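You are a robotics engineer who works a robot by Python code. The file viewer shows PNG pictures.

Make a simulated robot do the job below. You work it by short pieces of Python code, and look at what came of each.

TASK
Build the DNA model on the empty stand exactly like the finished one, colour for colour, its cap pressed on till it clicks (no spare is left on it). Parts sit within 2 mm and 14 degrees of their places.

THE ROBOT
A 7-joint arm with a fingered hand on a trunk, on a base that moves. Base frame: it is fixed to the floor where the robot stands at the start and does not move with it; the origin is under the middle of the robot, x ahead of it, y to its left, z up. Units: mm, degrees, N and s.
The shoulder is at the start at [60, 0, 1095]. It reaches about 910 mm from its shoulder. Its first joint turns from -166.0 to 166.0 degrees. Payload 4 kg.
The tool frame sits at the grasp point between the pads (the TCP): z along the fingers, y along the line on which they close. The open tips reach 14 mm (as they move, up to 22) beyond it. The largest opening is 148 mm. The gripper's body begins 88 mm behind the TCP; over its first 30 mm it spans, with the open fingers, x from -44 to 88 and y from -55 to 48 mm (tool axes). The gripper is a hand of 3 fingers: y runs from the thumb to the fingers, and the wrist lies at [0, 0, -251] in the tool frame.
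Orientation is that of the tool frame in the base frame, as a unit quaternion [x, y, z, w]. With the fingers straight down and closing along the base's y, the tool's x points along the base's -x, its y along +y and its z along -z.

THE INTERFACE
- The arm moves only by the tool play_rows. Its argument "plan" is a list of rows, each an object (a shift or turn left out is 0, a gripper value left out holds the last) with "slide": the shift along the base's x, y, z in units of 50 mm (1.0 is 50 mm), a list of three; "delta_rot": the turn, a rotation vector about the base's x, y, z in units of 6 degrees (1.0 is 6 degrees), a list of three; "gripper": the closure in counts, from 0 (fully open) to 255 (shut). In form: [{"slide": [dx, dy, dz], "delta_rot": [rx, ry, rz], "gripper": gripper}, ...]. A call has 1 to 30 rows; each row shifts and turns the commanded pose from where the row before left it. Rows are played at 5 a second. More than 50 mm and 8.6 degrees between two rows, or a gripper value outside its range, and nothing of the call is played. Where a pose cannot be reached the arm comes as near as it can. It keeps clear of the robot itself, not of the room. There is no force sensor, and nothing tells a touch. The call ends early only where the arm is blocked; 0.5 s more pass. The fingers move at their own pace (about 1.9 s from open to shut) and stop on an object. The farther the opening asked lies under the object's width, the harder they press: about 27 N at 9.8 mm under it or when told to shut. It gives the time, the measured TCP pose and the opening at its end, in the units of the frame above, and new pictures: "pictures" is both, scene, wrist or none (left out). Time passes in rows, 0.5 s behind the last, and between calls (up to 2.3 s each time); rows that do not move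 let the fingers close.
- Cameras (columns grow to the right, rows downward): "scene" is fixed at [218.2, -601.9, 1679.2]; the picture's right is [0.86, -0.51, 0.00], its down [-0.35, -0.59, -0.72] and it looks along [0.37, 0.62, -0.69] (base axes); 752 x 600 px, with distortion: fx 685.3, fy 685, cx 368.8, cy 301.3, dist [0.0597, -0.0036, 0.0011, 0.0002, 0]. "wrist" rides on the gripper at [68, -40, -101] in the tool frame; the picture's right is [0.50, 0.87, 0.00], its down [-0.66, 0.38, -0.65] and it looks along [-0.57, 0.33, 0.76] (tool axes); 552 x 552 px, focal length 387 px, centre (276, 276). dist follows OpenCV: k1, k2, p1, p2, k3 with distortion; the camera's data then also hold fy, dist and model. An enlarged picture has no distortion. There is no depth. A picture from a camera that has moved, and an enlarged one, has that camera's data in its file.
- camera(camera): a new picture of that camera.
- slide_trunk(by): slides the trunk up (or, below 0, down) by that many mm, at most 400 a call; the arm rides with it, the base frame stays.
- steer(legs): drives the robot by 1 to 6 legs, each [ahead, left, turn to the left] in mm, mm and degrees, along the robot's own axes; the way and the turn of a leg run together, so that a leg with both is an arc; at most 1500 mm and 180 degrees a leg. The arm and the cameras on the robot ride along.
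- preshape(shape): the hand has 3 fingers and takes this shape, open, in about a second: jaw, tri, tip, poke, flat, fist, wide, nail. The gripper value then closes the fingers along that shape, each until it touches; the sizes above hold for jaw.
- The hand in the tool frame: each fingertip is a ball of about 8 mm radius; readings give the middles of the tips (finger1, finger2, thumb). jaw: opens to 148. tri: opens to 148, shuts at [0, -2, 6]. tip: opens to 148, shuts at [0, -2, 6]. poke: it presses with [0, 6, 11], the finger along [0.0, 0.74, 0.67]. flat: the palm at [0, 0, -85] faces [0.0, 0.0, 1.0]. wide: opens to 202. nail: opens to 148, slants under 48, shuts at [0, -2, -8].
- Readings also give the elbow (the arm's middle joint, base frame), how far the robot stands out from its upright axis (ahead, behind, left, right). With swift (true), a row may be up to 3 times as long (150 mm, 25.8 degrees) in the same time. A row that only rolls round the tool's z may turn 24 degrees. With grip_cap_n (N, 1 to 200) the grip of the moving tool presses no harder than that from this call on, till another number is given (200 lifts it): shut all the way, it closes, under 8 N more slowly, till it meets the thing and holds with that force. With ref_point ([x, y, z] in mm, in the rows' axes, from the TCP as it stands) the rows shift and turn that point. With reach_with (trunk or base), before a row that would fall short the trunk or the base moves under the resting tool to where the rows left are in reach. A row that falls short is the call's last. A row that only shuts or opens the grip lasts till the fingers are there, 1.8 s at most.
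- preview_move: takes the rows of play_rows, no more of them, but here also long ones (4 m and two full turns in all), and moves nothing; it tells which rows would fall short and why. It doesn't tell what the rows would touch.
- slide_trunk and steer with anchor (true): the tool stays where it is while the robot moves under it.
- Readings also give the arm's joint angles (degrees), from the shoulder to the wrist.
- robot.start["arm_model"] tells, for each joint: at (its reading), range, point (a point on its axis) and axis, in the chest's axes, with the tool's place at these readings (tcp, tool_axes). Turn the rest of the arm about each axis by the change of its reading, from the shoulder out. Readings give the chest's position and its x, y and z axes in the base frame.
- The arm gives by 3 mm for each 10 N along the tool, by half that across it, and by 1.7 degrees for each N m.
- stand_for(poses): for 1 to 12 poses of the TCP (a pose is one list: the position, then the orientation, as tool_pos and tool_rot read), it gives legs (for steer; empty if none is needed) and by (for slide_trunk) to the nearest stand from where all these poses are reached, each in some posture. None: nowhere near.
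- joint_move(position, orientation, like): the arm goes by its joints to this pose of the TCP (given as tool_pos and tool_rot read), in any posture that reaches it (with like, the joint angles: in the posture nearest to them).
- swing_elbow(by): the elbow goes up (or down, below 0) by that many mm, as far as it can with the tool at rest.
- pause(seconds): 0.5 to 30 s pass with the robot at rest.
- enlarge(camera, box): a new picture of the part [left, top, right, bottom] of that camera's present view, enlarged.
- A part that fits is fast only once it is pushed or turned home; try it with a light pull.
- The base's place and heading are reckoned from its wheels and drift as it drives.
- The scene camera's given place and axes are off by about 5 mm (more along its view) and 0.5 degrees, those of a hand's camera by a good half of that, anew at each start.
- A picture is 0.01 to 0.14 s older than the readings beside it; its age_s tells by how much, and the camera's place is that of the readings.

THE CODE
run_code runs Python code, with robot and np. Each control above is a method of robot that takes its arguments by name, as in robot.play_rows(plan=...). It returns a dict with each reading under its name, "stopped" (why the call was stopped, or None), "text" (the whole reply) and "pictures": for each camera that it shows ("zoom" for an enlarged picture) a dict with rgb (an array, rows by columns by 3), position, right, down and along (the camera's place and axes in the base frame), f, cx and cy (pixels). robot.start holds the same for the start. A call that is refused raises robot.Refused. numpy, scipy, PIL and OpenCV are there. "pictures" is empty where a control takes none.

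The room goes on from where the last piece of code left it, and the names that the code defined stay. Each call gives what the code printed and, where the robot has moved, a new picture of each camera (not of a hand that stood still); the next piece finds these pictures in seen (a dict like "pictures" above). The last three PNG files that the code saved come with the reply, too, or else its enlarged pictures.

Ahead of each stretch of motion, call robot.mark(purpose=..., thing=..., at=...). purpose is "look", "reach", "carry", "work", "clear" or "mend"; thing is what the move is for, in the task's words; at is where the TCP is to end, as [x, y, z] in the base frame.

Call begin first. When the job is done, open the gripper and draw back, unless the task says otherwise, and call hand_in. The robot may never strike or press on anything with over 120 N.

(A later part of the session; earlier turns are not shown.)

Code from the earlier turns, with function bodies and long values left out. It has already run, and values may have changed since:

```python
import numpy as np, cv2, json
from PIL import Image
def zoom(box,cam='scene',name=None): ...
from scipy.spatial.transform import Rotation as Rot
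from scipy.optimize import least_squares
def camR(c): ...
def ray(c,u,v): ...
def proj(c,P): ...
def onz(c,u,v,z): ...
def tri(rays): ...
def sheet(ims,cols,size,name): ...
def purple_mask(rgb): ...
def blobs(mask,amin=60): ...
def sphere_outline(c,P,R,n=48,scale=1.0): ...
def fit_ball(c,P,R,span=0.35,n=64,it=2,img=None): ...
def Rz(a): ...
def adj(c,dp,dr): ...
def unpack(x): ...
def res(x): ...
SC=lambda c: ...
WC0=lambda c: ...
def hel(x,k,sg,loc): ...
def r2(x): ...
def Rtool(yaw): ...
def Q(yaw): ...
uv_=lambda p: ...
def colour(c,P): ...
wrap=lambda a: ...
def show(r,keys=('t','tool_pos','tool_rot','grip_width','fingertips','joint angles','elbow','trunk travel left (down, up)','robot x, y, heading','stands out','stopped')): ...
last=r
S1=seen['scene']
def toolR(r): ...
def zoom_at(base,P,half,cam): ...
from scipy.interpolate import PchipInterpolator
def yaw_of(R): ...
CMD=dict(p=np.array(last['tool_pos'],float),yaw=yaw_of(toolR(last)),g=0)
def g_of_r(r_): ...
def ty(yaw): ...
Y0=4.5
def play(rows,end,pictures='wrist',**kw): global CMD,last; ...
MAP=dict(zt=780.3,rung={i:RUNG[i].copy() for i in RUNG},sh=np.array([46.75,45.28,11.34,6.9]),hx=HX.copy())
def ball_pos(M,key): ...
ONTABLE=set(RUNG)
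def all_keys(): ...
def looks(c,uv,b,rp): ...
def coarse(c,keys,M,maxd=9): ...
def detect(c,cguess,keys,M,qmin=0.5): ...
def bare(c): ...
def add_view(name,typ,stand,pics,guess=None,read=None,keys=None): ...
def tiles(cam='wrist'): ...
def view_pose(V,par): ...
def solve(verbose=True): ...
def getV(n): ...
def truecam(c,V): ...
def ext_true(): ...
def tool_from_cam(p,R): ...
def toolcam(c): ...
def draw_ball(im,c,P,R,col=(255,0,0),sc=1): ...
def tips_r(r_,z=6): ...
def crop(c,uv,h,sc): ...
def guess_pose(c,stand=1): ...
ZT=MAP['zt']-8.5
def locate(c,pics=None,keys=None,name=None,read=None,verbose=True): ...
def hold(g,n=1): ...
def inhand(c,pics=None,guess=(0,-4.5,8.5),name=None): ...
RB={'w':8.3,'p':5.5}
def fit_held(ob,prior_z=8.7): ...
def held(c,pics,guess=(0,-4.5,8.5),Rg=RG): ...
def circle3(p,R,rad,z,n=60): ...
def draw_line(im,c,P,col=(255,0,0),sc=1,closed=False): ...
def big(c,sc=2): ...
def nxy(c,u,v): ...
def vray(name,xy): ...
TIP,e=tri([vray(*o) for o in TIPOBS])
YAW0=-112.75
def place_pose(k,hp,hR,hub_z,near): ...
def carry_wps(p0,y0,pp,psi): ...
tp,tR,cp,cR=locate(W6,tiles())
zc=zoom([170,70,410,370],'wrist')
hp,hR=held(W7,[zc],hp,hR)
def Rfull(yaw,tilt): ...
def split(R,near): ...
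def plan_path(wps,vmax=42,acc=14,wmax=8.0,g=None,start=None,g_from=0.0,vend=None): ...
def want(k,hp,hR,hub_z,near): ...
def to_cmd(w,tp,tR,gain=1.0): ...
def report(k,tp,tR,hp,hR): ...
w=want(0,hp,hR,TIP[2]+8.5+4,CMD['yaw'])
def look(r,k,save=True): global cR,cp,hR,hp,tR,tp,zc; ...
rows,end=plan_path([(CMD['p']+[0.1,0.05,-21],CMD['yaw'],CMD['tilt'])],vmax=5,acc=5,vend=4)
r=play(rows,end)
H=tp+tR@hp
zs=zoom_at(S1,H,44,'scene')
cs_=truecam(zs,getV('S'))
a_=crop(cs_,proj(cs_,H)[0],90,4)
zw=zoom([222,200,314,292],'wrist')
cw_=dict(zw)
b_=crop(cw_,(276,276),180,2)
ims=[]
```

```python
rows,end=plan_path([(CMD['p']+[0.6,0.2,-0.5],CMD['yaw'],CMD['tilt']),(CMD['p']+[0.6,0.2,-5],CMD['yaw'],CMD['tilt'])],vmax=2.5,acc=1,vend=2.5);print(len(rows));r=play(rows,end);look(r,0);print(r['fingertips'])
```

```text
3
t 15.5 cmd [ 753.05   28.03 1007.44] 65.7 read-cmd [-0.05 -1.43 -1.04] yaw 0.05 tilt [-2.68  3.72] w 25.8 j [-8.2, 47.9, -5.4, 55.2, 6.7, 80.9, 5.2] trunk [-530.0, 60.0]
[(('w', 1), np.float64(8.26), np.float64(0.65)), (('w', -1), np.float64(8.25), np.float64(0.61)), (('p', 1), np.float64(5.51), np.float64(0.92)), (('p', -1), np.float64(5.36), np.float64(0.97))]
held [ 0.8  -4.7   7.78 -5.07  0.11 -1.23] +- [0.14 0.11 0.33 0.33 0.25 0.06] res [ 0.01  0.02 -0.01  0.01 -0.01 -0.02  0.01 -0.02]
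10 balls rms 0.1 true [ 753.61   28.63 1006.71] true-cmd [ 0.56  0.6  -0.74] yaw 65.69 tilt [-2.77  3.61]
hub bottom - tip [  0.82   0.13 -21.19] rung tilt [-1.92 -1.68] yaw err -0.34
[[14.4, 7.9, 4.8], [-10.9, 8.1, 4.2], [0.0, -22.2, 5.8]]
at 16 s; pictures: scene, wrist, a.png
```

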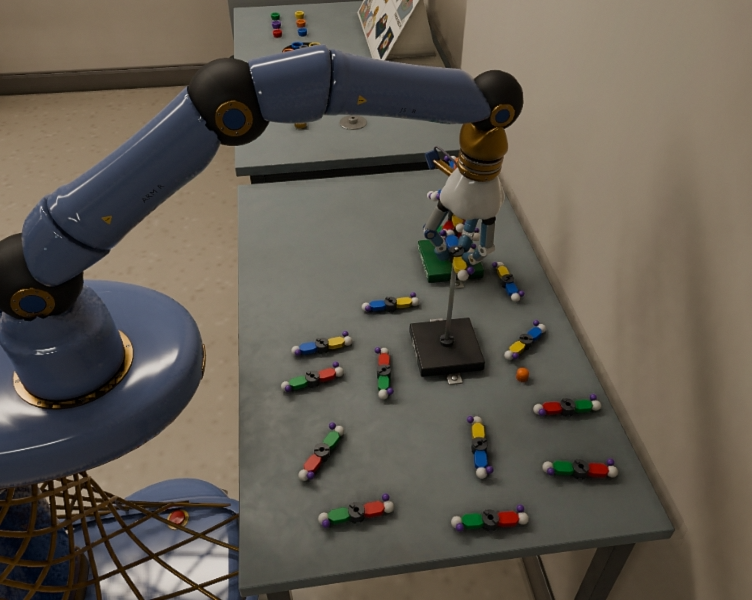

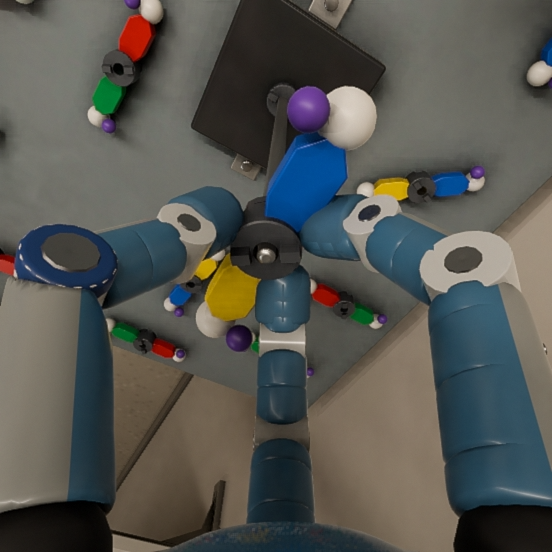

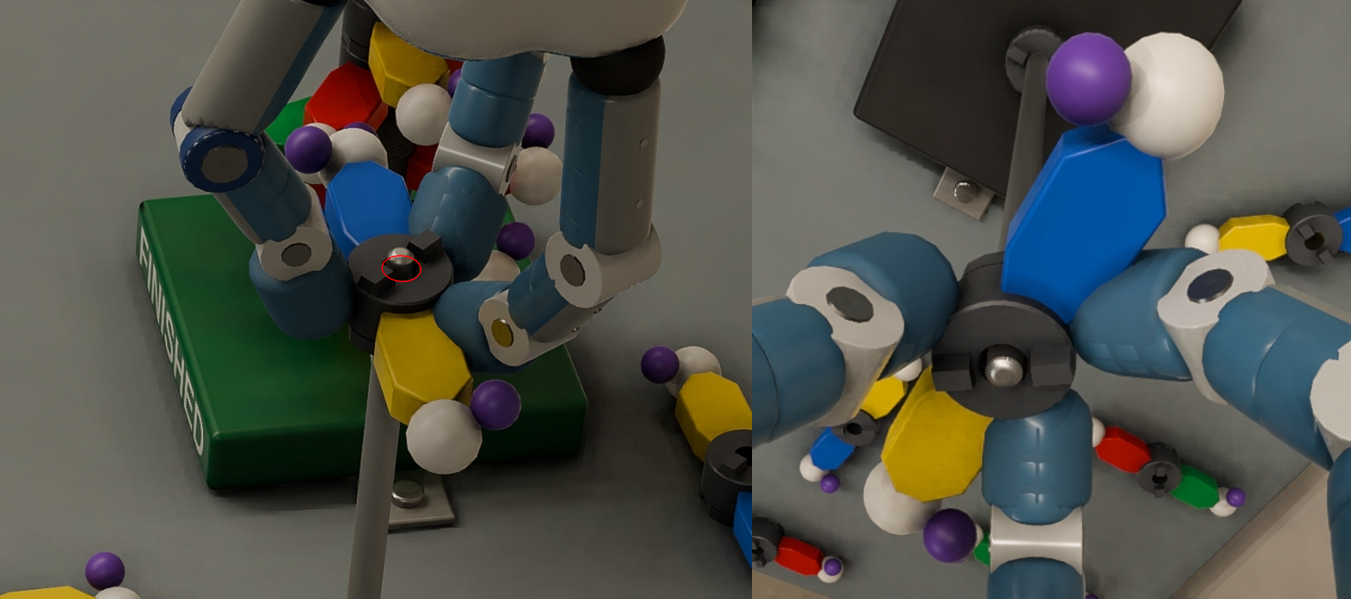

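```python
w=want(0,hp,hR,TIP[2]-83,CMD['yaw']);c_=to_cmd(w,tp,tR,1.0);print(w,c_)
rows,end=plan_path([c_],vmax=16,acc=7,vend=7);print(len(rows));r=play(rows,end);look(r,0);print(r['fingertips'])
```

```text
(array([753.34,  28.99, 936.34]), np.float64(66.02261630457548), array([1.91, 4.7 ])) (array([752.78,  28.39, 937.08]), np.float64(65.94785872740064), array([1.9, 4.7]))
6
t 17.2 cmd [752.78  28.39 937.08] 65.9 read-cmd [-0.58  0.61  0.62] yaw -0.22 tilt [-4.39  1.94] w 26.3 j [-9.4, 52.0, -5.9, 59.9, 5.6, 73.1, 5.9] trunk [-530.0, 60.0]
[(('w', 1), np.float64(8.36), np.float64(0.69)), (('w', -1), np.float64(8.36), np.float64(0.61)), (('p', 1), np.float64(5.57), np.float64(0.84)), (('p', -1), np.float64(5.29), np.float64(0.59))]
held [ 1.25 -4.12  7.52 -4.82  0.27 -0.59] +- [0.14 0.11 0.32 0.33 0.25 0.06] res [ 0.03  0.04 -0.02  0.05 -0.03 -0.04  0.02 -0.05]
12 balls rms 0.22 true [752.52  28.87 937.52] true-cmd [-0.26  0.48  0.44] yaw 65.63 tilt [-4.32  1.95]
hub bottom - tip [  0.01   0.11 -90.14] rung tilt [-0.18 -0.24] yaw err -1.04
[[13.9, 8.4, 4.1], [-10.5, 9.1, 3.8], [0.1, -22.2, 5.3]]
at 17 s; pictures: scene, wrist, a.png
```

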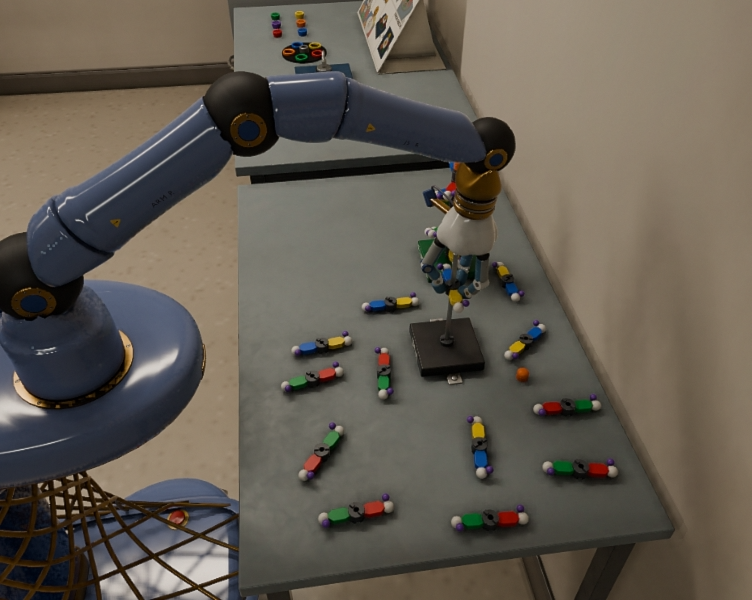

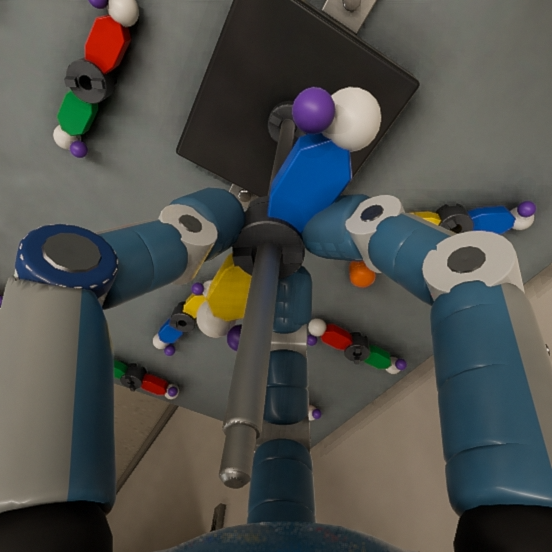

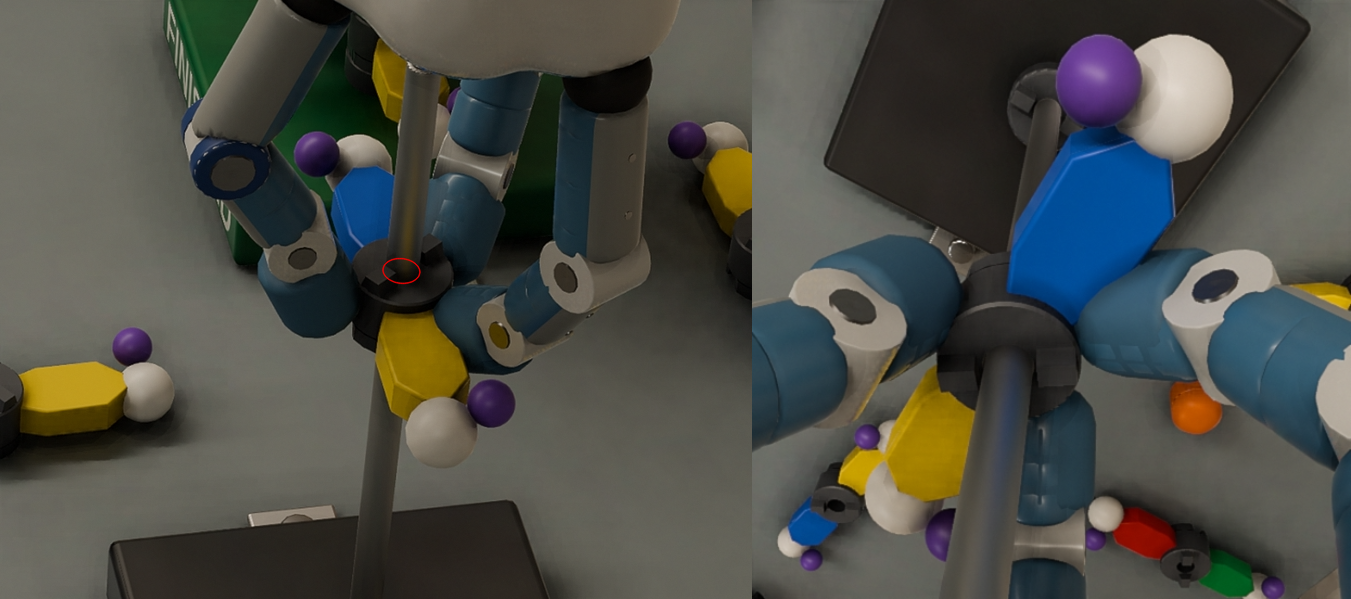

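```python
robot.mark(purpose='clear',thing='rung 1 (yellow-blue)',at=[float(v) for v in CMD['p']])
r=play(*hold(g_of_r(34),2))
def stack_fit(k,pics,zguess=None,yguess=0):
    """height and heading of the rung of step k on the new stand, from posed pictures"""
    s=MAP['sh'];z0=MAP['hx'][2]+17*k;locs={('w',1):(s[0],0,0),('w',-1):(-s[0],0,0),('p',1):(s[1],s[2],s[3]),('p',-1):(-s[1],-s[2],s[3])}
    pos=lambda x,loc:np.array([TIP[0]+x[2],TIP[1]+x[3],z0+x[0]])+Rz(YAW0+36*k+x[1])@np.array(loc)
    x=np.array([zguess or 0.,yguess,0,0]);ob=[]
    # coarse: purple blobs
    cand=[(c,[b for b in blobs(purple_mask(c['rgb']),25) if b[3]>0.6]) for c in pics]
    def score(x):
        t=0
        for c,bl in cand:
            for sg in (1,-1):
                P=pos(x,locs['p',sg]);uv=proj(c,P)[0];D=(P-c['position'])@c['along']
                t+=min([np.hypot(b[0]-uv[0],b[1]-uv[1])*D/c['f'] for b in bl]+[4])
        return t
    x=min((np.array([dz,dy,0,0]) for dz in (0,1.5,3,4.5) for dy in np.arange(-24,24.1,1.0)),key=score)
    for c in pics:
        H,Wd=c['rgb'].shape[:2]
        for (b,sg),loc in locs.items():
            P=pos(x,loc);uv=proj(c,P)[0];D=(P-c['position'])@c['along'];rp=RB[b]*c['f']/D
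            if not(rp*1.2<uv[0]<Wd-rp*1.2 and rp*1.2<uv[1]<H-rp*1.2) or not looks(c,uv,b,rp): continue
            uv2,rr,q=fit_ball(c,P,RB[b],span=0.3)
            if q>0.45 and abs(rr/RB[b]-1)<0.08: ob.append((c,loc,uv2,D))
    if not ob: print('step',k,'nothing seen; coarse',x);return x
    f=lambda x:np.r_[np.concatenate([(proj(c,pos(x,loc))[0]-uv)*D/c['f']/0.15 for c,loc,uv,D in ob]),x[2:]/0.3]
    so=least_squares(f,x,loss='soft_l1');print(f'step {k}: {len(ob)} balls, dz {so.x[0]:.2f} mm, dyaw {so.x[1]:.2f} deg, dxy',so.x[2:],'rms',round(float(np.sqrt(np.mean(f(so.x)[:-2]**2)))*0.15,2));return so.x
def posed(c,p,R):
    d=dict(c);d.update(position=p,right=R[0],down=R[1],along=R[2]);return d
def check_step(k,r=None):
    zs=truecam(zoom_at(S1,np.r_[TIP[:2],MAP['hx'][2]+17*k],48,'scene'),getV('S'));pics=[zs];im=zs['rgb']
    if r is not None and 'wrist' in r['pictures']:
        c=r['pictures']['wrist'];T=tiles();_,_,p,R=locate(c,T);pics.append(posed(c,p,R))
        zw=zoom_at(pics[-1],np.r_[TIP[:2],MAP['hx'][2]+17*k],120,'wrist');im=np.hstack([im,cv2.resize(zw['rgb'],(im.shape[0],im.shape[0]))])
    Image.fromarray(im).save('a.png');return stack_fit(k,pics)
check_step(0,r)
```

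```text
t 18.7 cmd [752.78  28.39 937.08] 65.9 read-cmd [-0.58  0.51  1.12] yaw -0.22 tilt [-4.39  1.94] w 53.4 j [-9.4, 52.0, -5.9, 59.9, 5.6, 73.1, 5.9] trunk [-530.0, 60.0]
13 balls rms 0.08 true [752.8   28.76 938.03] true-cmd [0.02 0.37 0.95] yaw 65.6 tilt [-4.33  1.98]
step 0 nothing seen; coarse [  0. -24.   0.   0.]
at 19 s; pictures: scene, wrist, a.png
```

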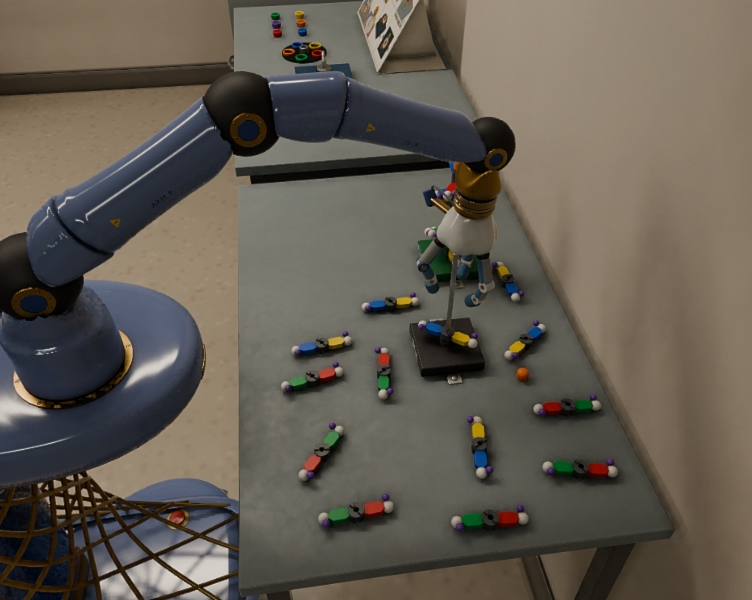

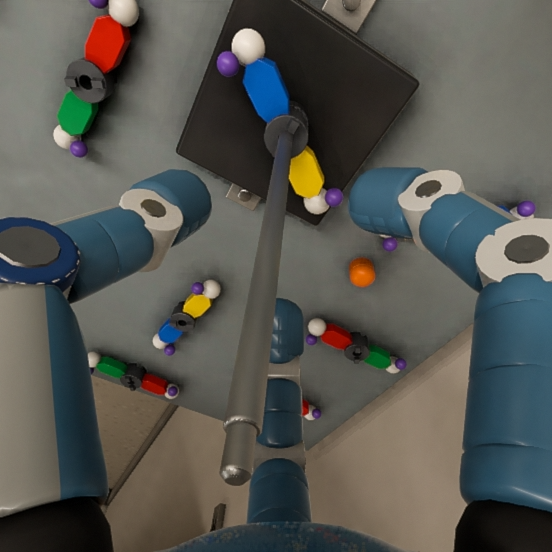

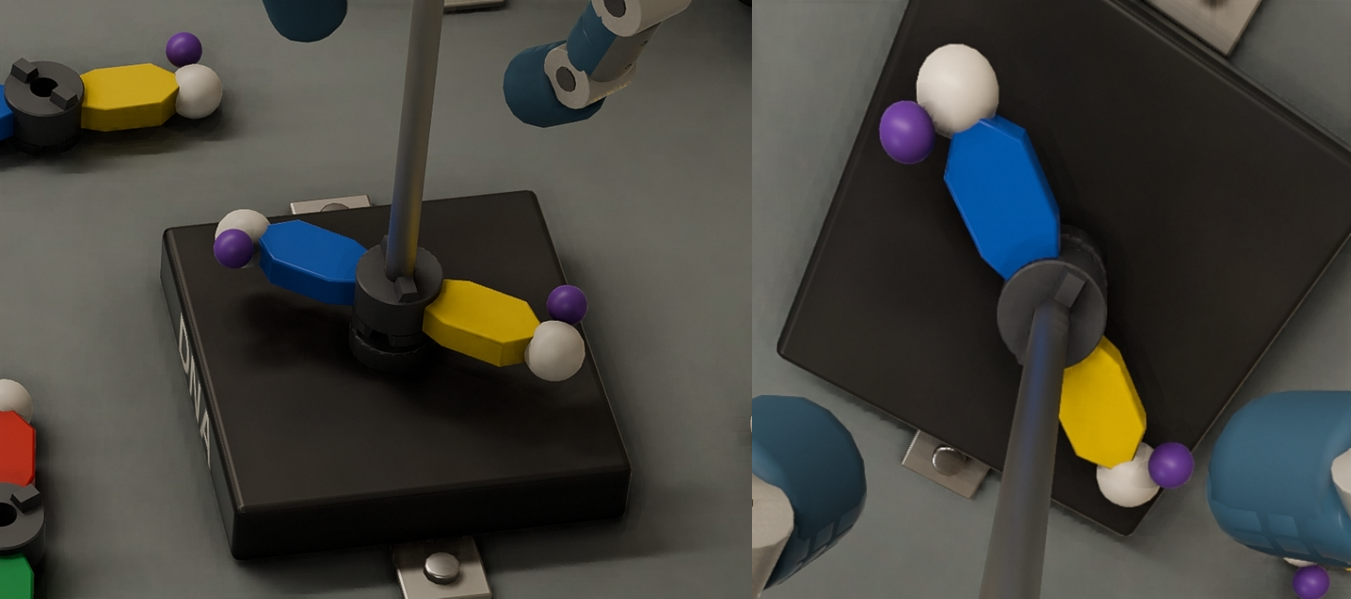

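```python
import inspect
def stack_fit(k,pics,yrange=(-88,88)):
    s=MAP['sh'];z0=MAP['hx'][2]+17*k;locs={('w',1):(s[0],0,0),('w',-1):(-s[0],0,0),('p',1):(s[1],s[2],s[3]),('p',-1):(-s[1],-s[2],s[3])}
    pos=lambda x,loc:np.array([TIP[0]+x[2],TIP[1]+x[3],z0+x[0]])+Rz(YAW0+36*k+x[1])@np.array(loc)
    ob=[];cand=[(c,[b for b in blobs(purple_mask(c['rgb']),25) if b[3]>0.6]) for c in pics]
    def score(x):
        t=0
        for c,bl in cand:
            for sg in (1,-1):
                P=pos(x,locs['p',sg]);uv=proj(c,P)[0];D=(P-c['position'])@c['along']
                t+=min([np.hypot(b[0]-uv[0],b[1]-uv[1])*D/c['f'] for b in bl]+[4])
        return t
    x=min((np.array([dz,dy,0,0]) for dz in (0,1.5,3,4.5) for dy in np.arange(yrange[0],yrange[1]+.1,1.0)),key=score)
    for c in pics:
        H,Wd=c['rgb'].shape[:2]
        for (b,sg),loc in locs.items():
            P=pos(x,loc);uv=proj(c,P)[0];D=(P-c['position'])@c['along'];rp=RB[b]*c['f']/D
            if not(rp*1.2<uv[0]<Wd-rp*1.2 and rp*1.2<uv[1]<H-rp*1.2) or not looks(c,uv,b,rp): continue
            uv2,rr,q=fit_ball(c,P,RB[b],span=0.3)
            if q>0.45 and abs(rr/RB[b]-1)<0.08: ob.append((c,loc,uv2,D))
    if not ob: print('step',k,'nothing seen; coarse',x);return x
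    f=lambda x:np.r_[np.concatenate([(proj(c,pos(x,loc))[0]-uv)*D/c['f']/0.15 for c,loc,uv,D in ob]),x[2:]/0.3]
    so=least_squares(f,x,loss='soft_l1');print(f'step {k}: {len(ob)} balls, dz {so.x[0]:.2f} mm, dyaw {so.x[1]:.2f} deg, dxy',so.x[2:],'rms',round(float(np.sqrt(np.mean(f(so.x)[:-2]**2)))*0.15,2));return so.x
st0=check_step(0,last)
# finger joints at r=34, from the hinge pins in the wrist picture (pins about 9.5 mm off the finger's plane)
c=toolcam(last['pictures']['wrist'])
def onplane(c,u,v,n,d0):
    o,d=ray(c,u,v);n=np.array(n,float);return o+d*(d0-o@n)/(d@n)
for nm,uv in (('distal',(153,208)),('middle',(22,243))): print('thumb',nm,onplane(c,*uv,(1,0,0),9.5 if nm=='distal' else 11))
for nm,uv in (('distal',(428,189)),('middle',(527,248))):
    p=onplane(c,*uv,(0.5,-0.866,0),9.5 if nm=='distal' else 10.5);print('f1',nm,p,p[:2]@[0.866,0.5])
print(last['fingertips'])
zz=zoom_at(S1,np.r_[TIP[:2],815],44,'scene');cc=crop(zz,(376,300),75,6);Image.fromarray((255*(cc['rgb']/255.)**0.5).astype(np.uint8)).save('b.png')
```

```text
13 balls rms 0.08 true [752.78  28.79 938.01] true-cmd [-0.    0.4   0.93] yaw 65.61 tilt [-4.33  1.97]
step 0: 7 balls, dz 3.33 mm, dyaw 54.14 deg, dxy [0.21 0.18] rms 0.1
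thumb distal [  9.5  -42.66 -16.38]
thumb middle [ 11.   -60.44 -45.34]
f1 distal [ 47.56  16.49 -12.68] 49.431738295220754
f1 middle [ 55.87  20.13 -44.92] 58.45161712948713
[[29.5, 16.6, 6.0], [-30.3, 16.8, 5.6], [0.2, -33.3, 6.5]]
at 19 s; pictures: a.png, b.png
```

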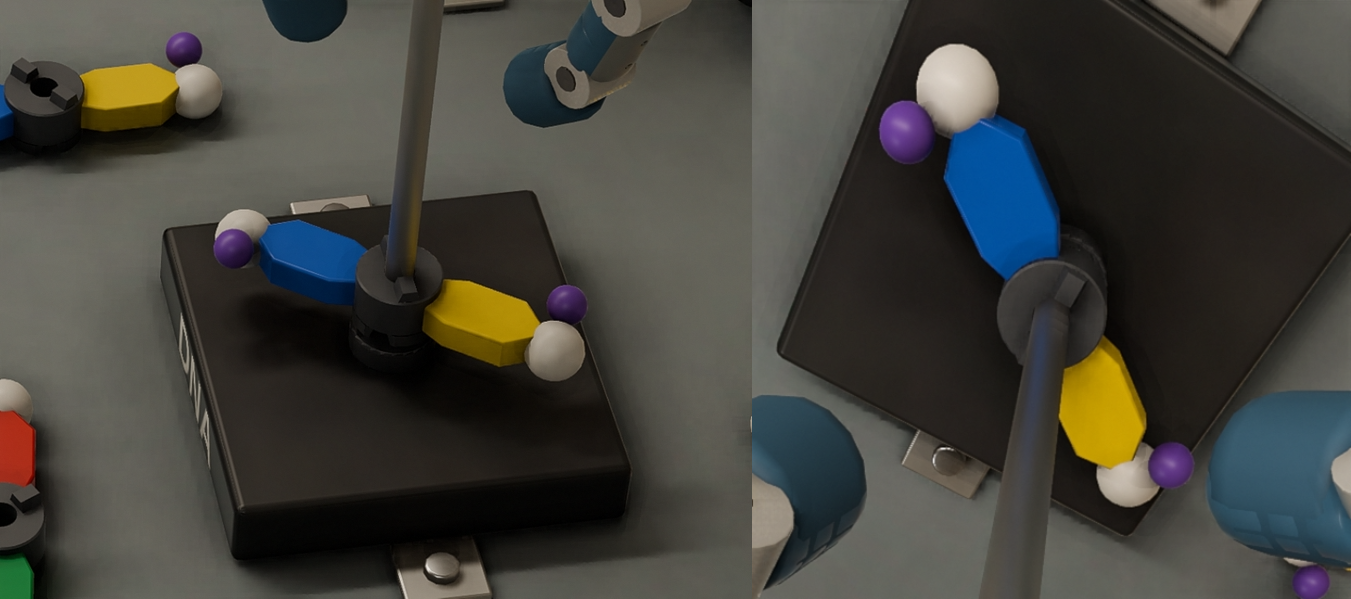

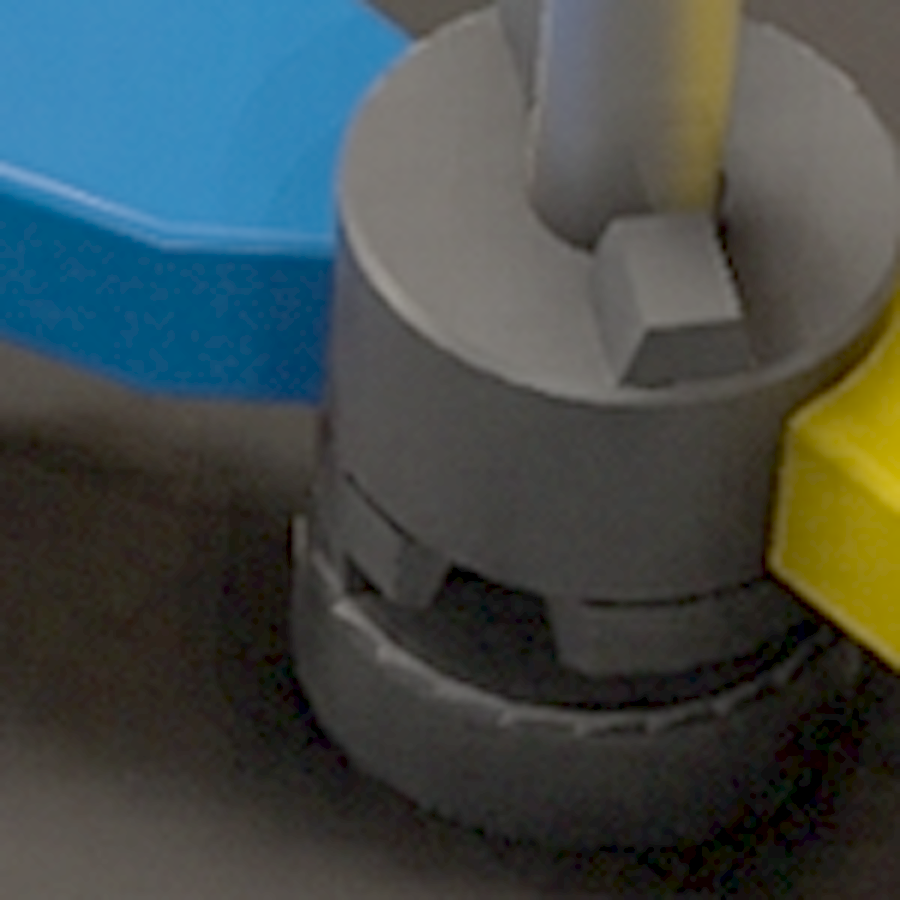

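```python
def hand_model(r_):
    caps=[]
    for a in (30,150,270):
        e=np.array([np.cos(np.radians(a)),np.sin(np.radians(a)),0]);z=np.array([0,0,1.])
        J=[e*(r_+2.3)+6*z,e*(r_+12)-15*z,e*(0.4*r_+46)-45*z,e*40-88*z]
        for p,q,rad in ((J[0],J[1],10),(J[1],J[2],11),(J[2],J[3],11)):
            caps+=[(p+(q-p)*t,rad,f'f{a}') for t in np.linspace(0,1,6)]
    t=np.linspace(0,2*np.pi,36,endpoint=False)
    for z,rad in [(z,50) for z in np.arange(-85,-140,-6)]+[(z,44) for z in np.arange(-140,-280,-10)]:
        caps+=[(np.array([rad*np.cos(a),rad*np.sin(a),z]),0,'palm') for a in t]
    for rad in (0,8,16,24,32,40): caps+=[(np.array([rad*np.cos(a),rad*np.sin(a),-85]),0,'palm') for a in t]
    caps+=[(np.array([73,-43,-108.]),22,'cam'),(np.array([50,-30,-115.]),12,'cam')]
    return np.array([c[0] for c in caps]),np.array([c[1] for c in caps],float),[c[2] for c in caps]
def seg_dist(P,a,b):
    d=b-a;t=np.clip((P-a)@d/(d@d),0,1);return np.linalg.norm(P-a-t[:,None]*d,axis=1)
def poses_of(rows,start=None):
    st=start or CMD;p=st['p'].copy();R=Rfull(st['yaw'],st['tilt']);out=[]
    for row in rows:
        dp=np.array(row.get('slide',[0,0,0]))*50;dr=np.radians(np.array(row.get('delta_rot',[0,0,0]))*6)
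        for t in (0.25,0.5,0.75,1): out.append((p+t*dp,Rot.from_rotvec(t*dr).as_matrix()@R))
        p,R=out[-1]
    return out
def rung_spheres(c,yaw):
    L=[(0,0,0,11.8)]+[(sg*s_,y_,0,5) for sg in (1,-1) for s_ in (14,18,22,26,30,34) for y_ in (-3.6,3.6)]+[(sg*46,0,0,8.3) for sg in (1,-1)]+[(sg*44.6,sg*11.1,6.8,5.5) for sg in (1,-1)]
    L=np.array(L,float);return np.array(c)+L[:,:3]@Rz(yaw).T,L[:,3]
def clearance(rows,r_,rungs=(),off=np.zeros(3),start=None):
    P,rad,nm=hand_model(r_);best={}
    def note(k,d,j):
        i=int(np.argmin(d))
        if k not in best or d[i]<best[k][0]: best[k]=(round(float(d[i]),1),nm[i],j//4)
    for j,(p,R) in enumerate(poses_of(rows,start)):
        X=p+off+P@R.T
        note('rod',seg_dist(X,np.r_[TIP[:2],800],TIP-[0,0,3])-rad-4,j)
        note('finished',seg_dist(X,np.r_[MAP['hx'][:2],800],np.r_[MAP['hx'][:2],990])-rad-58,j)
        q=(X-np.r_[TIP[:2],ZT+10])@Rz(YAW0);dd=np.abs(q)-[55,55,10.3];note('stand',np.linalg.norm(np.maximum(dd,0),axis=1)+np.minimum(dd.max(1),0)-rad,j)
        note('table',X[:,2]-rad-ZT,j)
        for n_,c,yaw in rungs:
            S,sr=rung_spheres(c,yaw);note(n_,(np.linalg.norm(X[:,None]-S[None],axis=2)-sr).min(1)-rad,j)
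    return best
def push_pose(arm,gap,z,psi,finger=1,side=1,s_=27,lean=12,r_=34):
    """hand pose with one fingertip beside the arm (heading arm), on its anticlockwise side for side=1"""
    F=np.r_[TIP[:2],z]+Rz(arm)@np.array([s_,side*(8.6+8+gap),0]);t=tips_r(r_)[finger];tilt=np.zeros(2)
    for _ in range(4):
        R=Rfull(psi,tilt);p=F-R@t;u=(p+R@[0,0,6]-TIP)[:2];u/=np.linalg.norm(u);tilt=lean*np.array([-u[1],u[0]])
    return F-Rfull(psi,tilt)@t,psi,tilt
a0=YAW0+180+st0[1];a1=YAW0+180+2.5
OFF=np.array([0.2,0.7,-0.3])
sub=lambda w:(w[0]-OFF,w[1],w[2])
w_hi=push_pose(a0,5,935,34,s_=29);w_lo=push_pose(a0,5,823,34,s_=29)
w_mid=push_pose(a0,5,890,34,s_=29)
rows1,end1=plan_path([sub(w_hi),sub(w_mid),sub(w_lo)],vmax=26,acc=10,vend=8)
print(len(rows1),clearance(rows1,34,[('r0',np.r_[TIP[:2],822.3],a0)],OFF))
wp=[sub(push_pose(a0+(a1-a0)*t,0,823-t,34-30*t)) for t in np.linspace(0.03,1,7)]
rows2,end2=plan_path(wp,start=end1,vmax=8,wmax=4.5,acc=4,vend=2.5)
print(len(rows2),clearance(rows2,34,[('r0',np.r_[TIP[:2],819],a1)],OFF,end1))
print(robot.preview_move(plan=rows1+rows2)['text']);print(w_hi,w_lo,wp[-1])
```

```text
11 {'rod': (6.2, 'f150', 3), 'finished': (63.8, 'cam', 6), 'stand': (3.5, 'f270', 10), 'table': (20.6, 'f270', 10), 'r0': (5.0, 'f150', 10)}
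10 {'rod': (13.1, 'palm', 1), 'finished': (3.8, 'cam', 8), 'stand': (0.6, 'f270', 1), 'table': (19.0, 'f270', 9), 'r0': (-13.8, 'f30', 0)}
every row is in reach
fingertips at the last pose, as now bent (base frame): [[801.0, 66.0, 816.0], [741.0, 62.0, 823.0], [767.0, 114.0, 810.0]]
(array([729.81,  76.65, 936.22]), 34, array([-11.05,  -4.67])) (array([729.81,  76.65, 824.22]), 34, array([-11.05,  -4.67])) (array([770.75,  81.84, 822.2 ]), np.float64(4.0), array([-10.99,   4.82]))
at 19 s; pictures: scene, wrist
```

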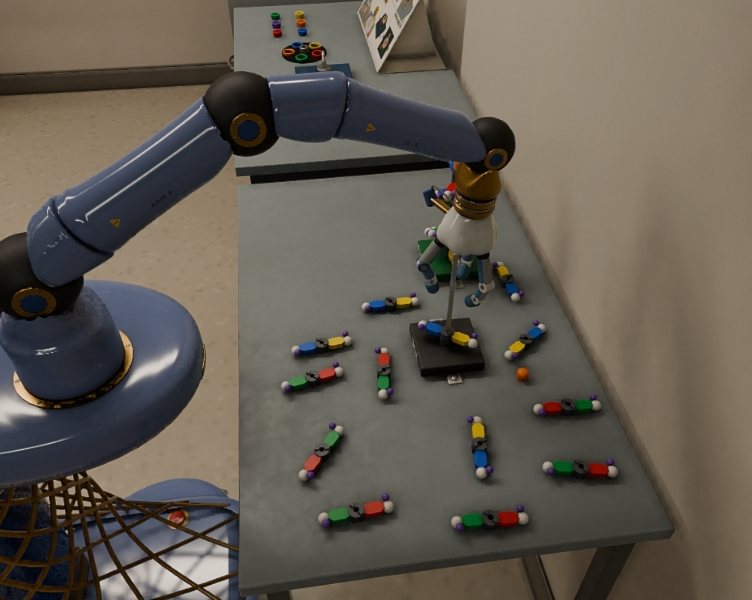

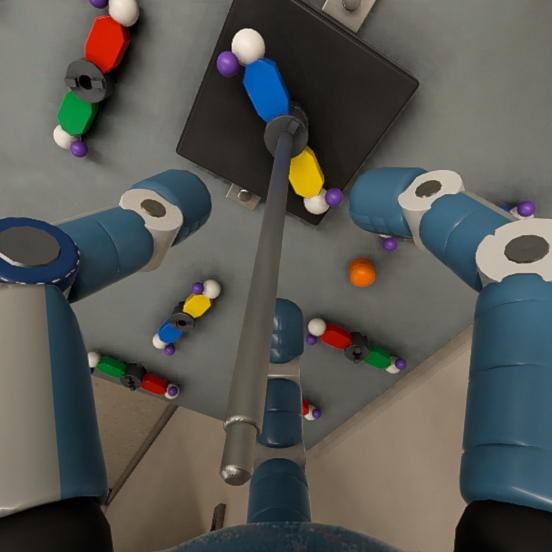

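```python
def push_plan(a0,a1,z,psi0,psi1,finger,side=1,lean=10,ztop=None,verbose=True):
    zt_=ztop or CMD['p'][2]-2
    w=[sub(push_pose(a0,5,zz,psi0,finger,side,29,lean)) for zz in (zt_,(zt_*0.6+z*0.4),z)]
    rows1,end1=plan_path(w,vmax=26,acc=10,vend=8)
    wp=[sub(push_pose(a0+(a1-a0)*t,0,z-t,psi0+(psi1-psi0)*t,finger,side,27,lean)) for t in np.linspace(0.03,1,7)]
    rows2,end2=plan_path(wp,start=end1,vmax=8,wmax=5.5,acc=4,vend=2.5)
    if verbose:
        print(len(rows1),clearance(rows1,34,[('r0',np.r_[TIP[:2],z-1],a0)],OFF))
        print(len(rows2),clearance(rows2,34,[],OFF,end1),clearance([{}],34,[('r0',np.r_[TIP[:2],z-3],a1)],OFF,end2)['r0'])
    return rows1,end1,rows2,end2
for args in ((34,-20,1),(34,-10,1),(100,50,0),(95,60,0)):
    print(args);push_plan(a0,a1,823.3,*args)
```

```text
(34, -20, 1)
11 {'rod': (6.2, 'f150', 3), 'finished': (63.7, 'cam', 10), 'stand': (5.4, 'f270', 10), 'table': (22.9, 'f270', 10), 'r0': (5.1, 'f150', 10)}
13 {'rod': (8.6, 'palm', 11), 'finished': (18.5, 'cam', 6), 'stand': (2.8, 'f270', 1), 'table': (21.6, 'f270', 12)} (0.2, 'f150', 0)
(34, -10, 1)
11 {'rod': (6.2, 'f150', 3), 'finished': (63.7, 'cam', 10), 'stand': (5.4, 'f270', 10), 'table': (22.9, 'f270', 10), 'r0': (5.1, 'f150', 10)}
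11 {'rod': (9.4, 'palm', 1), 'finished': (14.9, 'cam', 7), 'stand': (2.9, 'f270', 1), 'table': (21.5, 'f270', 10)} (-0.1, 'f150', 0)
(100, 50, 0)
11 {'rod': (4.4, 'f30', 3), 'finished': (111.0, 'cam', 0), 'stand': (5.7, 'f270', 10), 'table': (22.8, 'f270', 10), 'r0': (-1.6, 'f30', 10)}
12 {'rod': (5.5, 'palm', 11), 'finished': (121.4, 'cam', 11), 'stand': (4.2, 'f270', 0), 'table': (21.8, 'f270', 11)} (-3.4, 'f30', 0)
(95, 60, 0)
11 {'rod': (4.0, 'f30', 3), 'finished': (111.1, 'cam', 0), 'stand': (8.7, 'f270', 10), 'table': (22.7, 'f270', 10), 'r0': (-1.4, 'f30', 10)}
9 {'rod': (0.8, 'palm', 8), 'finished': (128.3, 'f30', 8), 'stand': (6.5, 'f270', 0), 'table': (22.0, 'f270', 8)} (-3.2, 'f30', 0)
at 19 s; pictures: none, as the robot has not moved
```

```python
rows1,end1,rows2,end2=push_plan(a0,a1,823.3,34,-15,1)
robot.mark(purpose='mend',thing='rung 1 (yellow-blue): turn it into its keys',at=[float(v) for v in end2['p']])
r=play(rows1,end1)
tp,tR,cp,cR=locate(r['pictures']['wrist'],tiles())
F=tp+tR@np.array(tips_r(34.3)[1]);print('finger in arm frame',Rz(-a0)@(F-np.r_[TIP[:2],822.3]))
Image.fromarray(zoom_at(S1,np.r_[TIP[:2],850],70,'scene')['rgb']).save('a.png')
```

```text
11 {'rod': (6.2, 'f150', 3), 'finished': (63.7, 'cam', 10), 'stand': (5.4, 'f270', 10), 'table': (22.9, 'f270', 10), 'r0': (5.1, 'f150', 10)}
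12 {'rod': (9.2, 'palm', 1), 'finished': (16.8, 'cam', 6), 'stand': (2.8, 'f270', 1), 'table': (21.5, 'f270', 11)} (0.1, 'f150', 0)
t 21.3 cmd [729.64  75.9  825.63] 34.0 read-cmd [ 1.56 -0.1   0.77] yaw -0.06 tilt [ 3.9 -9.2] w 53.3 j [-25.7, 50.6, -15.9, 88.0, 5.7, 37.7, 45.4] trunk [-530.0, 60.0]
6 balls rms 0.15 true [730.49  75.67 825.21] true-cmd [ 0.85 -0.23 -0.42] yaw 33.87 tilt [ 3.77 -9.26]
finger in arm frame [27.69 21.78  1.  ]
at 21 s; pictures: scene, wrist, a.png
```

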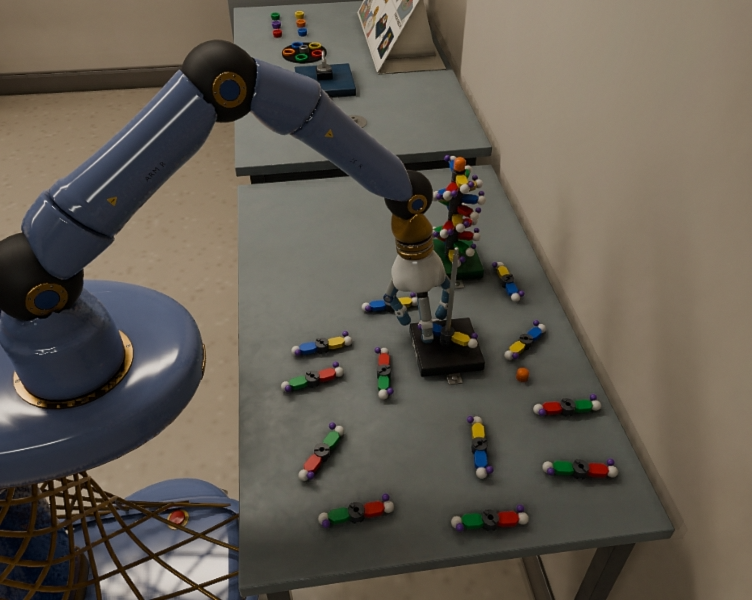

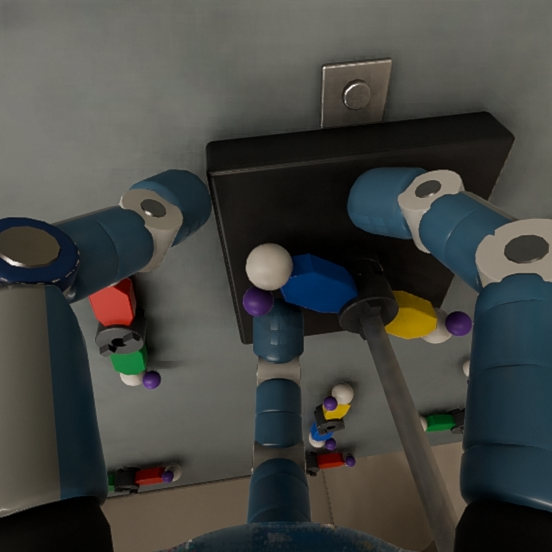

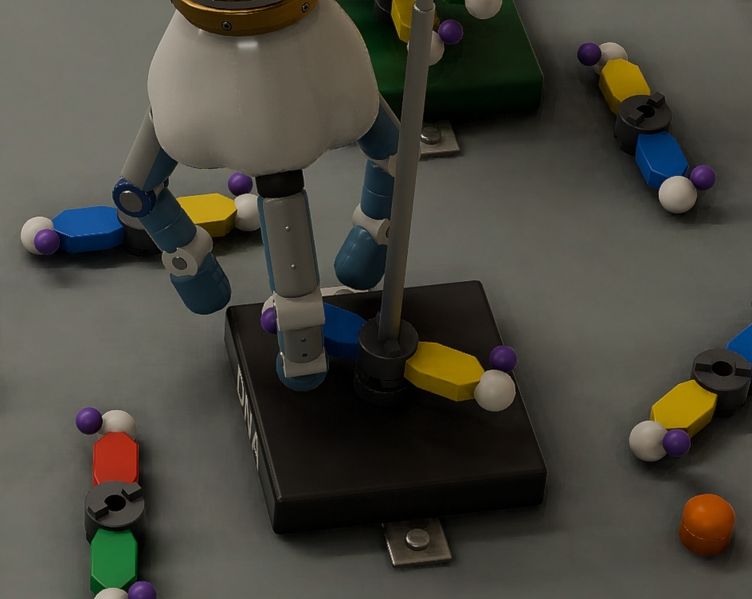

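```python
r=play(rows2,end2)
st=check_step(0,r)
tp,tR,cp,cR=locate(r['pictures']['wrist'],verbose=False)
F=tp+tR@np.array(tips_r(34.3)[1]);print('finger in arm frame',Rz(-(YAW0+180+st[1]))@(F-np.r_[TIP[:2],819]))
```

```text
t 24.2 cmd [775.52  71.6  824.07] -15.0 read-cmd [-2.32 -0.9   0.03] yaw -0.4 tilt [-5.71 -8.34] w 53.3 j [-27.6, 66.3, -26.5, 58.4, 16.9, 63.7, 89.9] trunk [-530.0, 60.0]
9 balls rms 0.06 true [775.29  72.52 824.06] true-cmd [-0.24  0.91 -0.01] yaw -15.38 tilt [-5.63 -8.5 ]
step 0: 6 balls, dz -0.14 mm, dyaw -0.84 deg, dxy [0.33 0.38] rms 0.08
finger in arm frame [25.79 18.72  3.83]
at 24 s; pictures: scene, wrist, a.png
```

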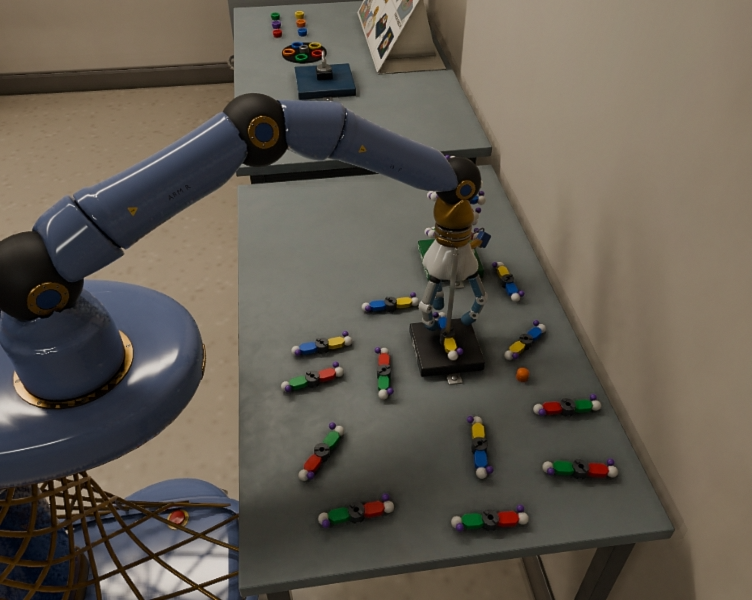

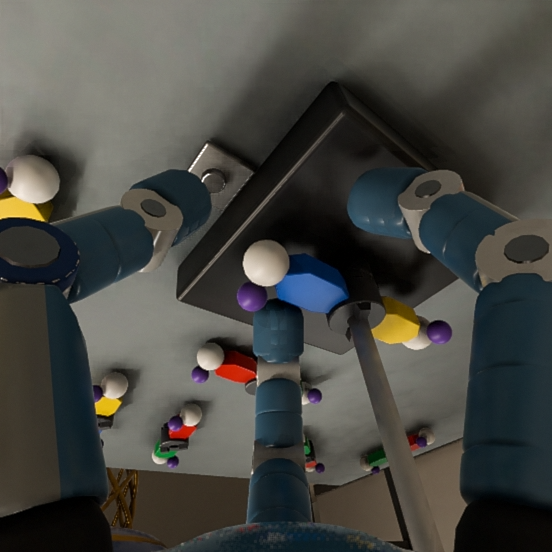

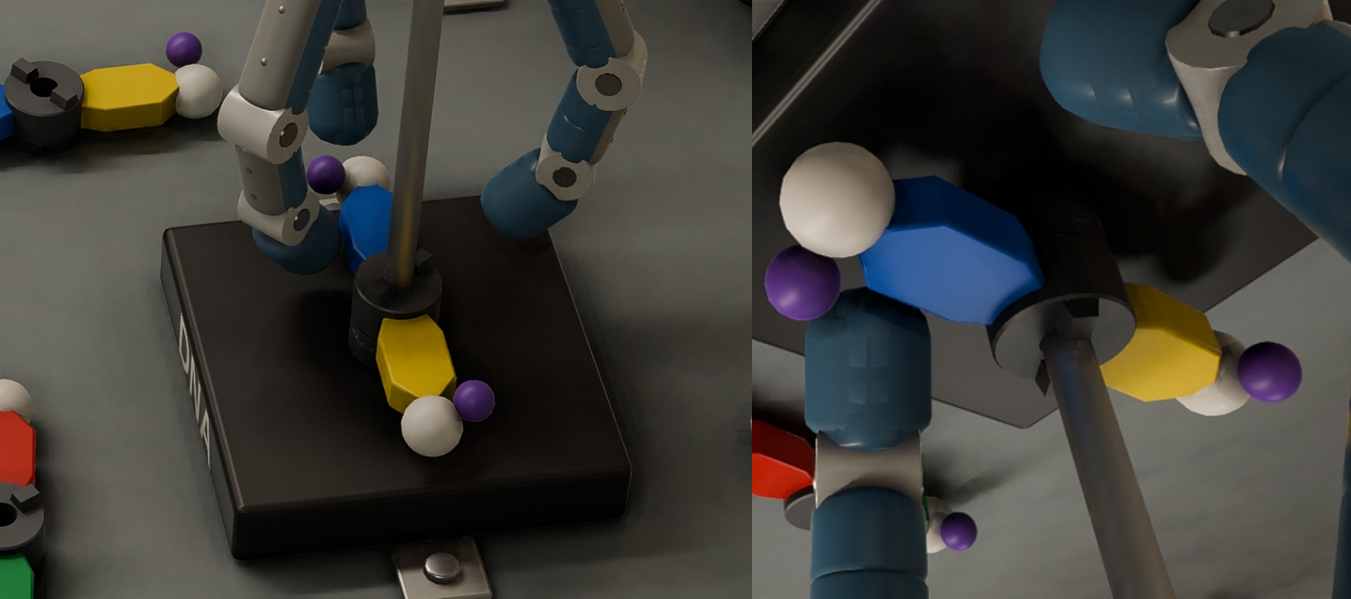

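```python
PLACED={0:YAW0-0.84}
def obstacles(skip=None):
    o=[(f'k{k}',np.r_[TIP[:2],MAP['hx'][2]+17*k],y) for k,y in PLACED.items()]
    return o+[(f't{i}',np.r_[MAP['rung'][i][:2],MAP['zt']],MAP['rung'][i][2]) for i in ONTABLE if i!=skip]
def tight(c,lim=12): return {k:v for k,v in c.items() if v[0]<lim}
def grasp_pose(i,near):
    x,y,yaw=MAP['rung'][i];psi=near+((yaw-near+90)%180-90)
    return np.array([x,y,MAP['zt']+8.1])+ty(psi)*Y0,psi
OFF=np.array([0.0,0.8,-0.3])
gp,psi=grasp_pose(6,57);gp=gp-OFF;p0=CMD['p'];y0=CMD['yaw'];t0=CMD['tilt']
wps=[(p0+[-2,2,42],y0,t0),(np.array([735,108,875]),y0+12,t0*0.7),(np.array([665,85,870]),y0+48,t0*0.2),(gp+[0,0,40],psi),(gp,psi)]
rows,end=plan_path(wps,acc=12,vend=7);print(len(rows),tight(clearance(rows,34,obstacles(),OFF),20))
robot.mark(purpose='reach',thing='rung 2 (green-red)',at=[float(v) for v in gp])
```

```text
16 {'rod': (10.2, 'palm', 0), 'finished': (16.4, 'cam', 3), 'stand': (11.2, 'f30', 0), 'table': (0.6, 'f30', 15), 'k0': (2.8, 'f150', 0), 't6': (1.5, 'f150', 15)}
at 24 s; pictures: none, as the robot has not moved
```

```python
def at_grasp(i,r):
    global tp,tR,cp,cR
    tp,tR,cp,cR=locate(r['pictures']['wrist'],tiles())
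    print('hub in tool',tR.T@(np.r_[MAP['rung'][i][:2],MAP['zt']]-tp),'yaw',round((yaw_of(tR)-MAP['rung'][i][2]+90)%180-90,2))
r=play(rows,end);at_grasp(6,r)
Image.fromarray(zoom_at(S1,CMD['p'],44,'scene')['rgb']).save('a.png')
```

```text
t 27.8 cmd [629.19  35.41 797.25] 57.2 read-cmd [-0.09 -0.01 -1.75] yaw 0.15 tilt [-0.16  0.05] w 53.3 j [-8.2, 45.4, -5.8, 104.3, 8.1, 30.8, 7.7] trunk [-530.0, 60.0]
9 balls rms 0.06 true [629.06  36.55 796.15] true-cmd [-0.13  1.14 -1.1 ] yaw 57.24 tilt [-0.12 -0.07]
hub in tool [-0.2  -4.2   7.31] yaw 0.01
at 28 s; pictures: scene, wrist, a.png
```

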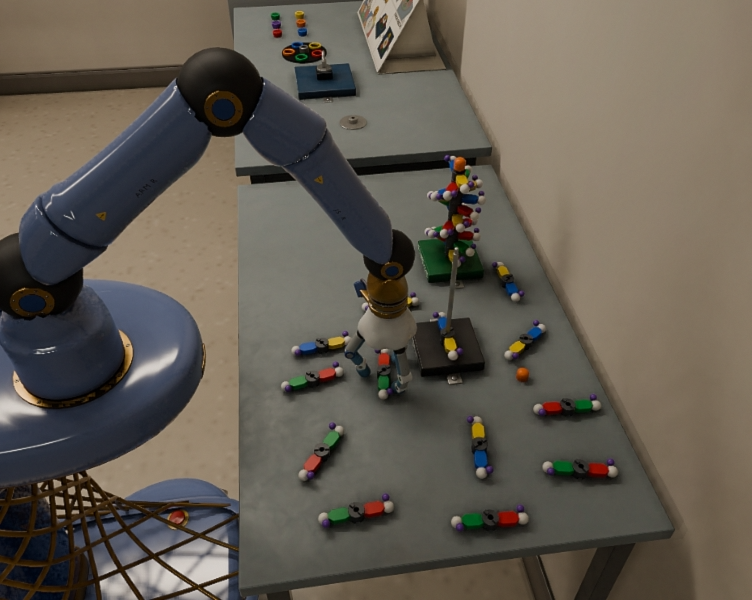

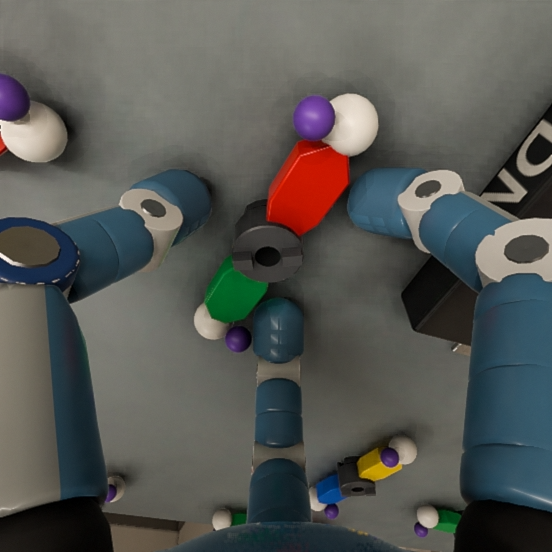

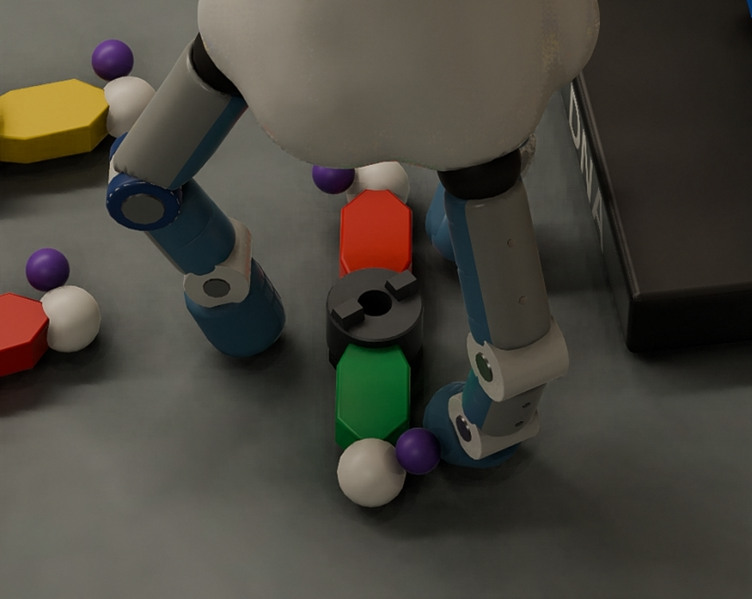

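```python
r=play(*hold(205,2),grip_cap_n=10);print(r['fingertips'])
ONTABLE.discard(6)
zc=zoom([170,70,410,370],'wrist');hp,hR=held(r['pictures']['wrist'],[zc],(0,-4.5,7.5))
for t in r['fingertips']: print(hR.T@(np.array(t)-hp))
Image.fromarray(big(zc)).save('a.png')
```

```text
t 29.5 cmd [629.19  35.41 797.25] 57.2 read-cmd [ 0.11  0.09 -2.25] yaw 0.15 tilt [-0.1  -0.06] w 27.8 j [-8.2, 45.4, -5.8, 104.2, 8.1, 30.8, 7.7] trunk [-530.0, 60.0]
[[11.0, 8.4, 2.5], [-11.6, 9.6, 2.7], [0.0, -21.1, 5.3]]
[(('w', 1), np.float64(8.35), np.float64(0.67)), (('w', -1), np.float64(8.35), np.float64(0.68)), (('p', 1), np.float64(5.62), np.float64(0.96)), (('p', -1), np.float64(5.39), np.float64(0.98))]
held [-0.42 -2.79  6.05 -2.99  0.47 -1.83] +- [0.15 0.12 0.32 0.32 0.23 0.06] res [ 0.02  0.05 -0.04  0.02 -0.02 -0.05  0.04 -0.03]
[ 11.08 -11.72   2.86]
[-11.55 -12.19   2.8 ]
[ 1.01 18.22  1.7 ]
at 29 s; pictures: scene, wrist, a.png
```

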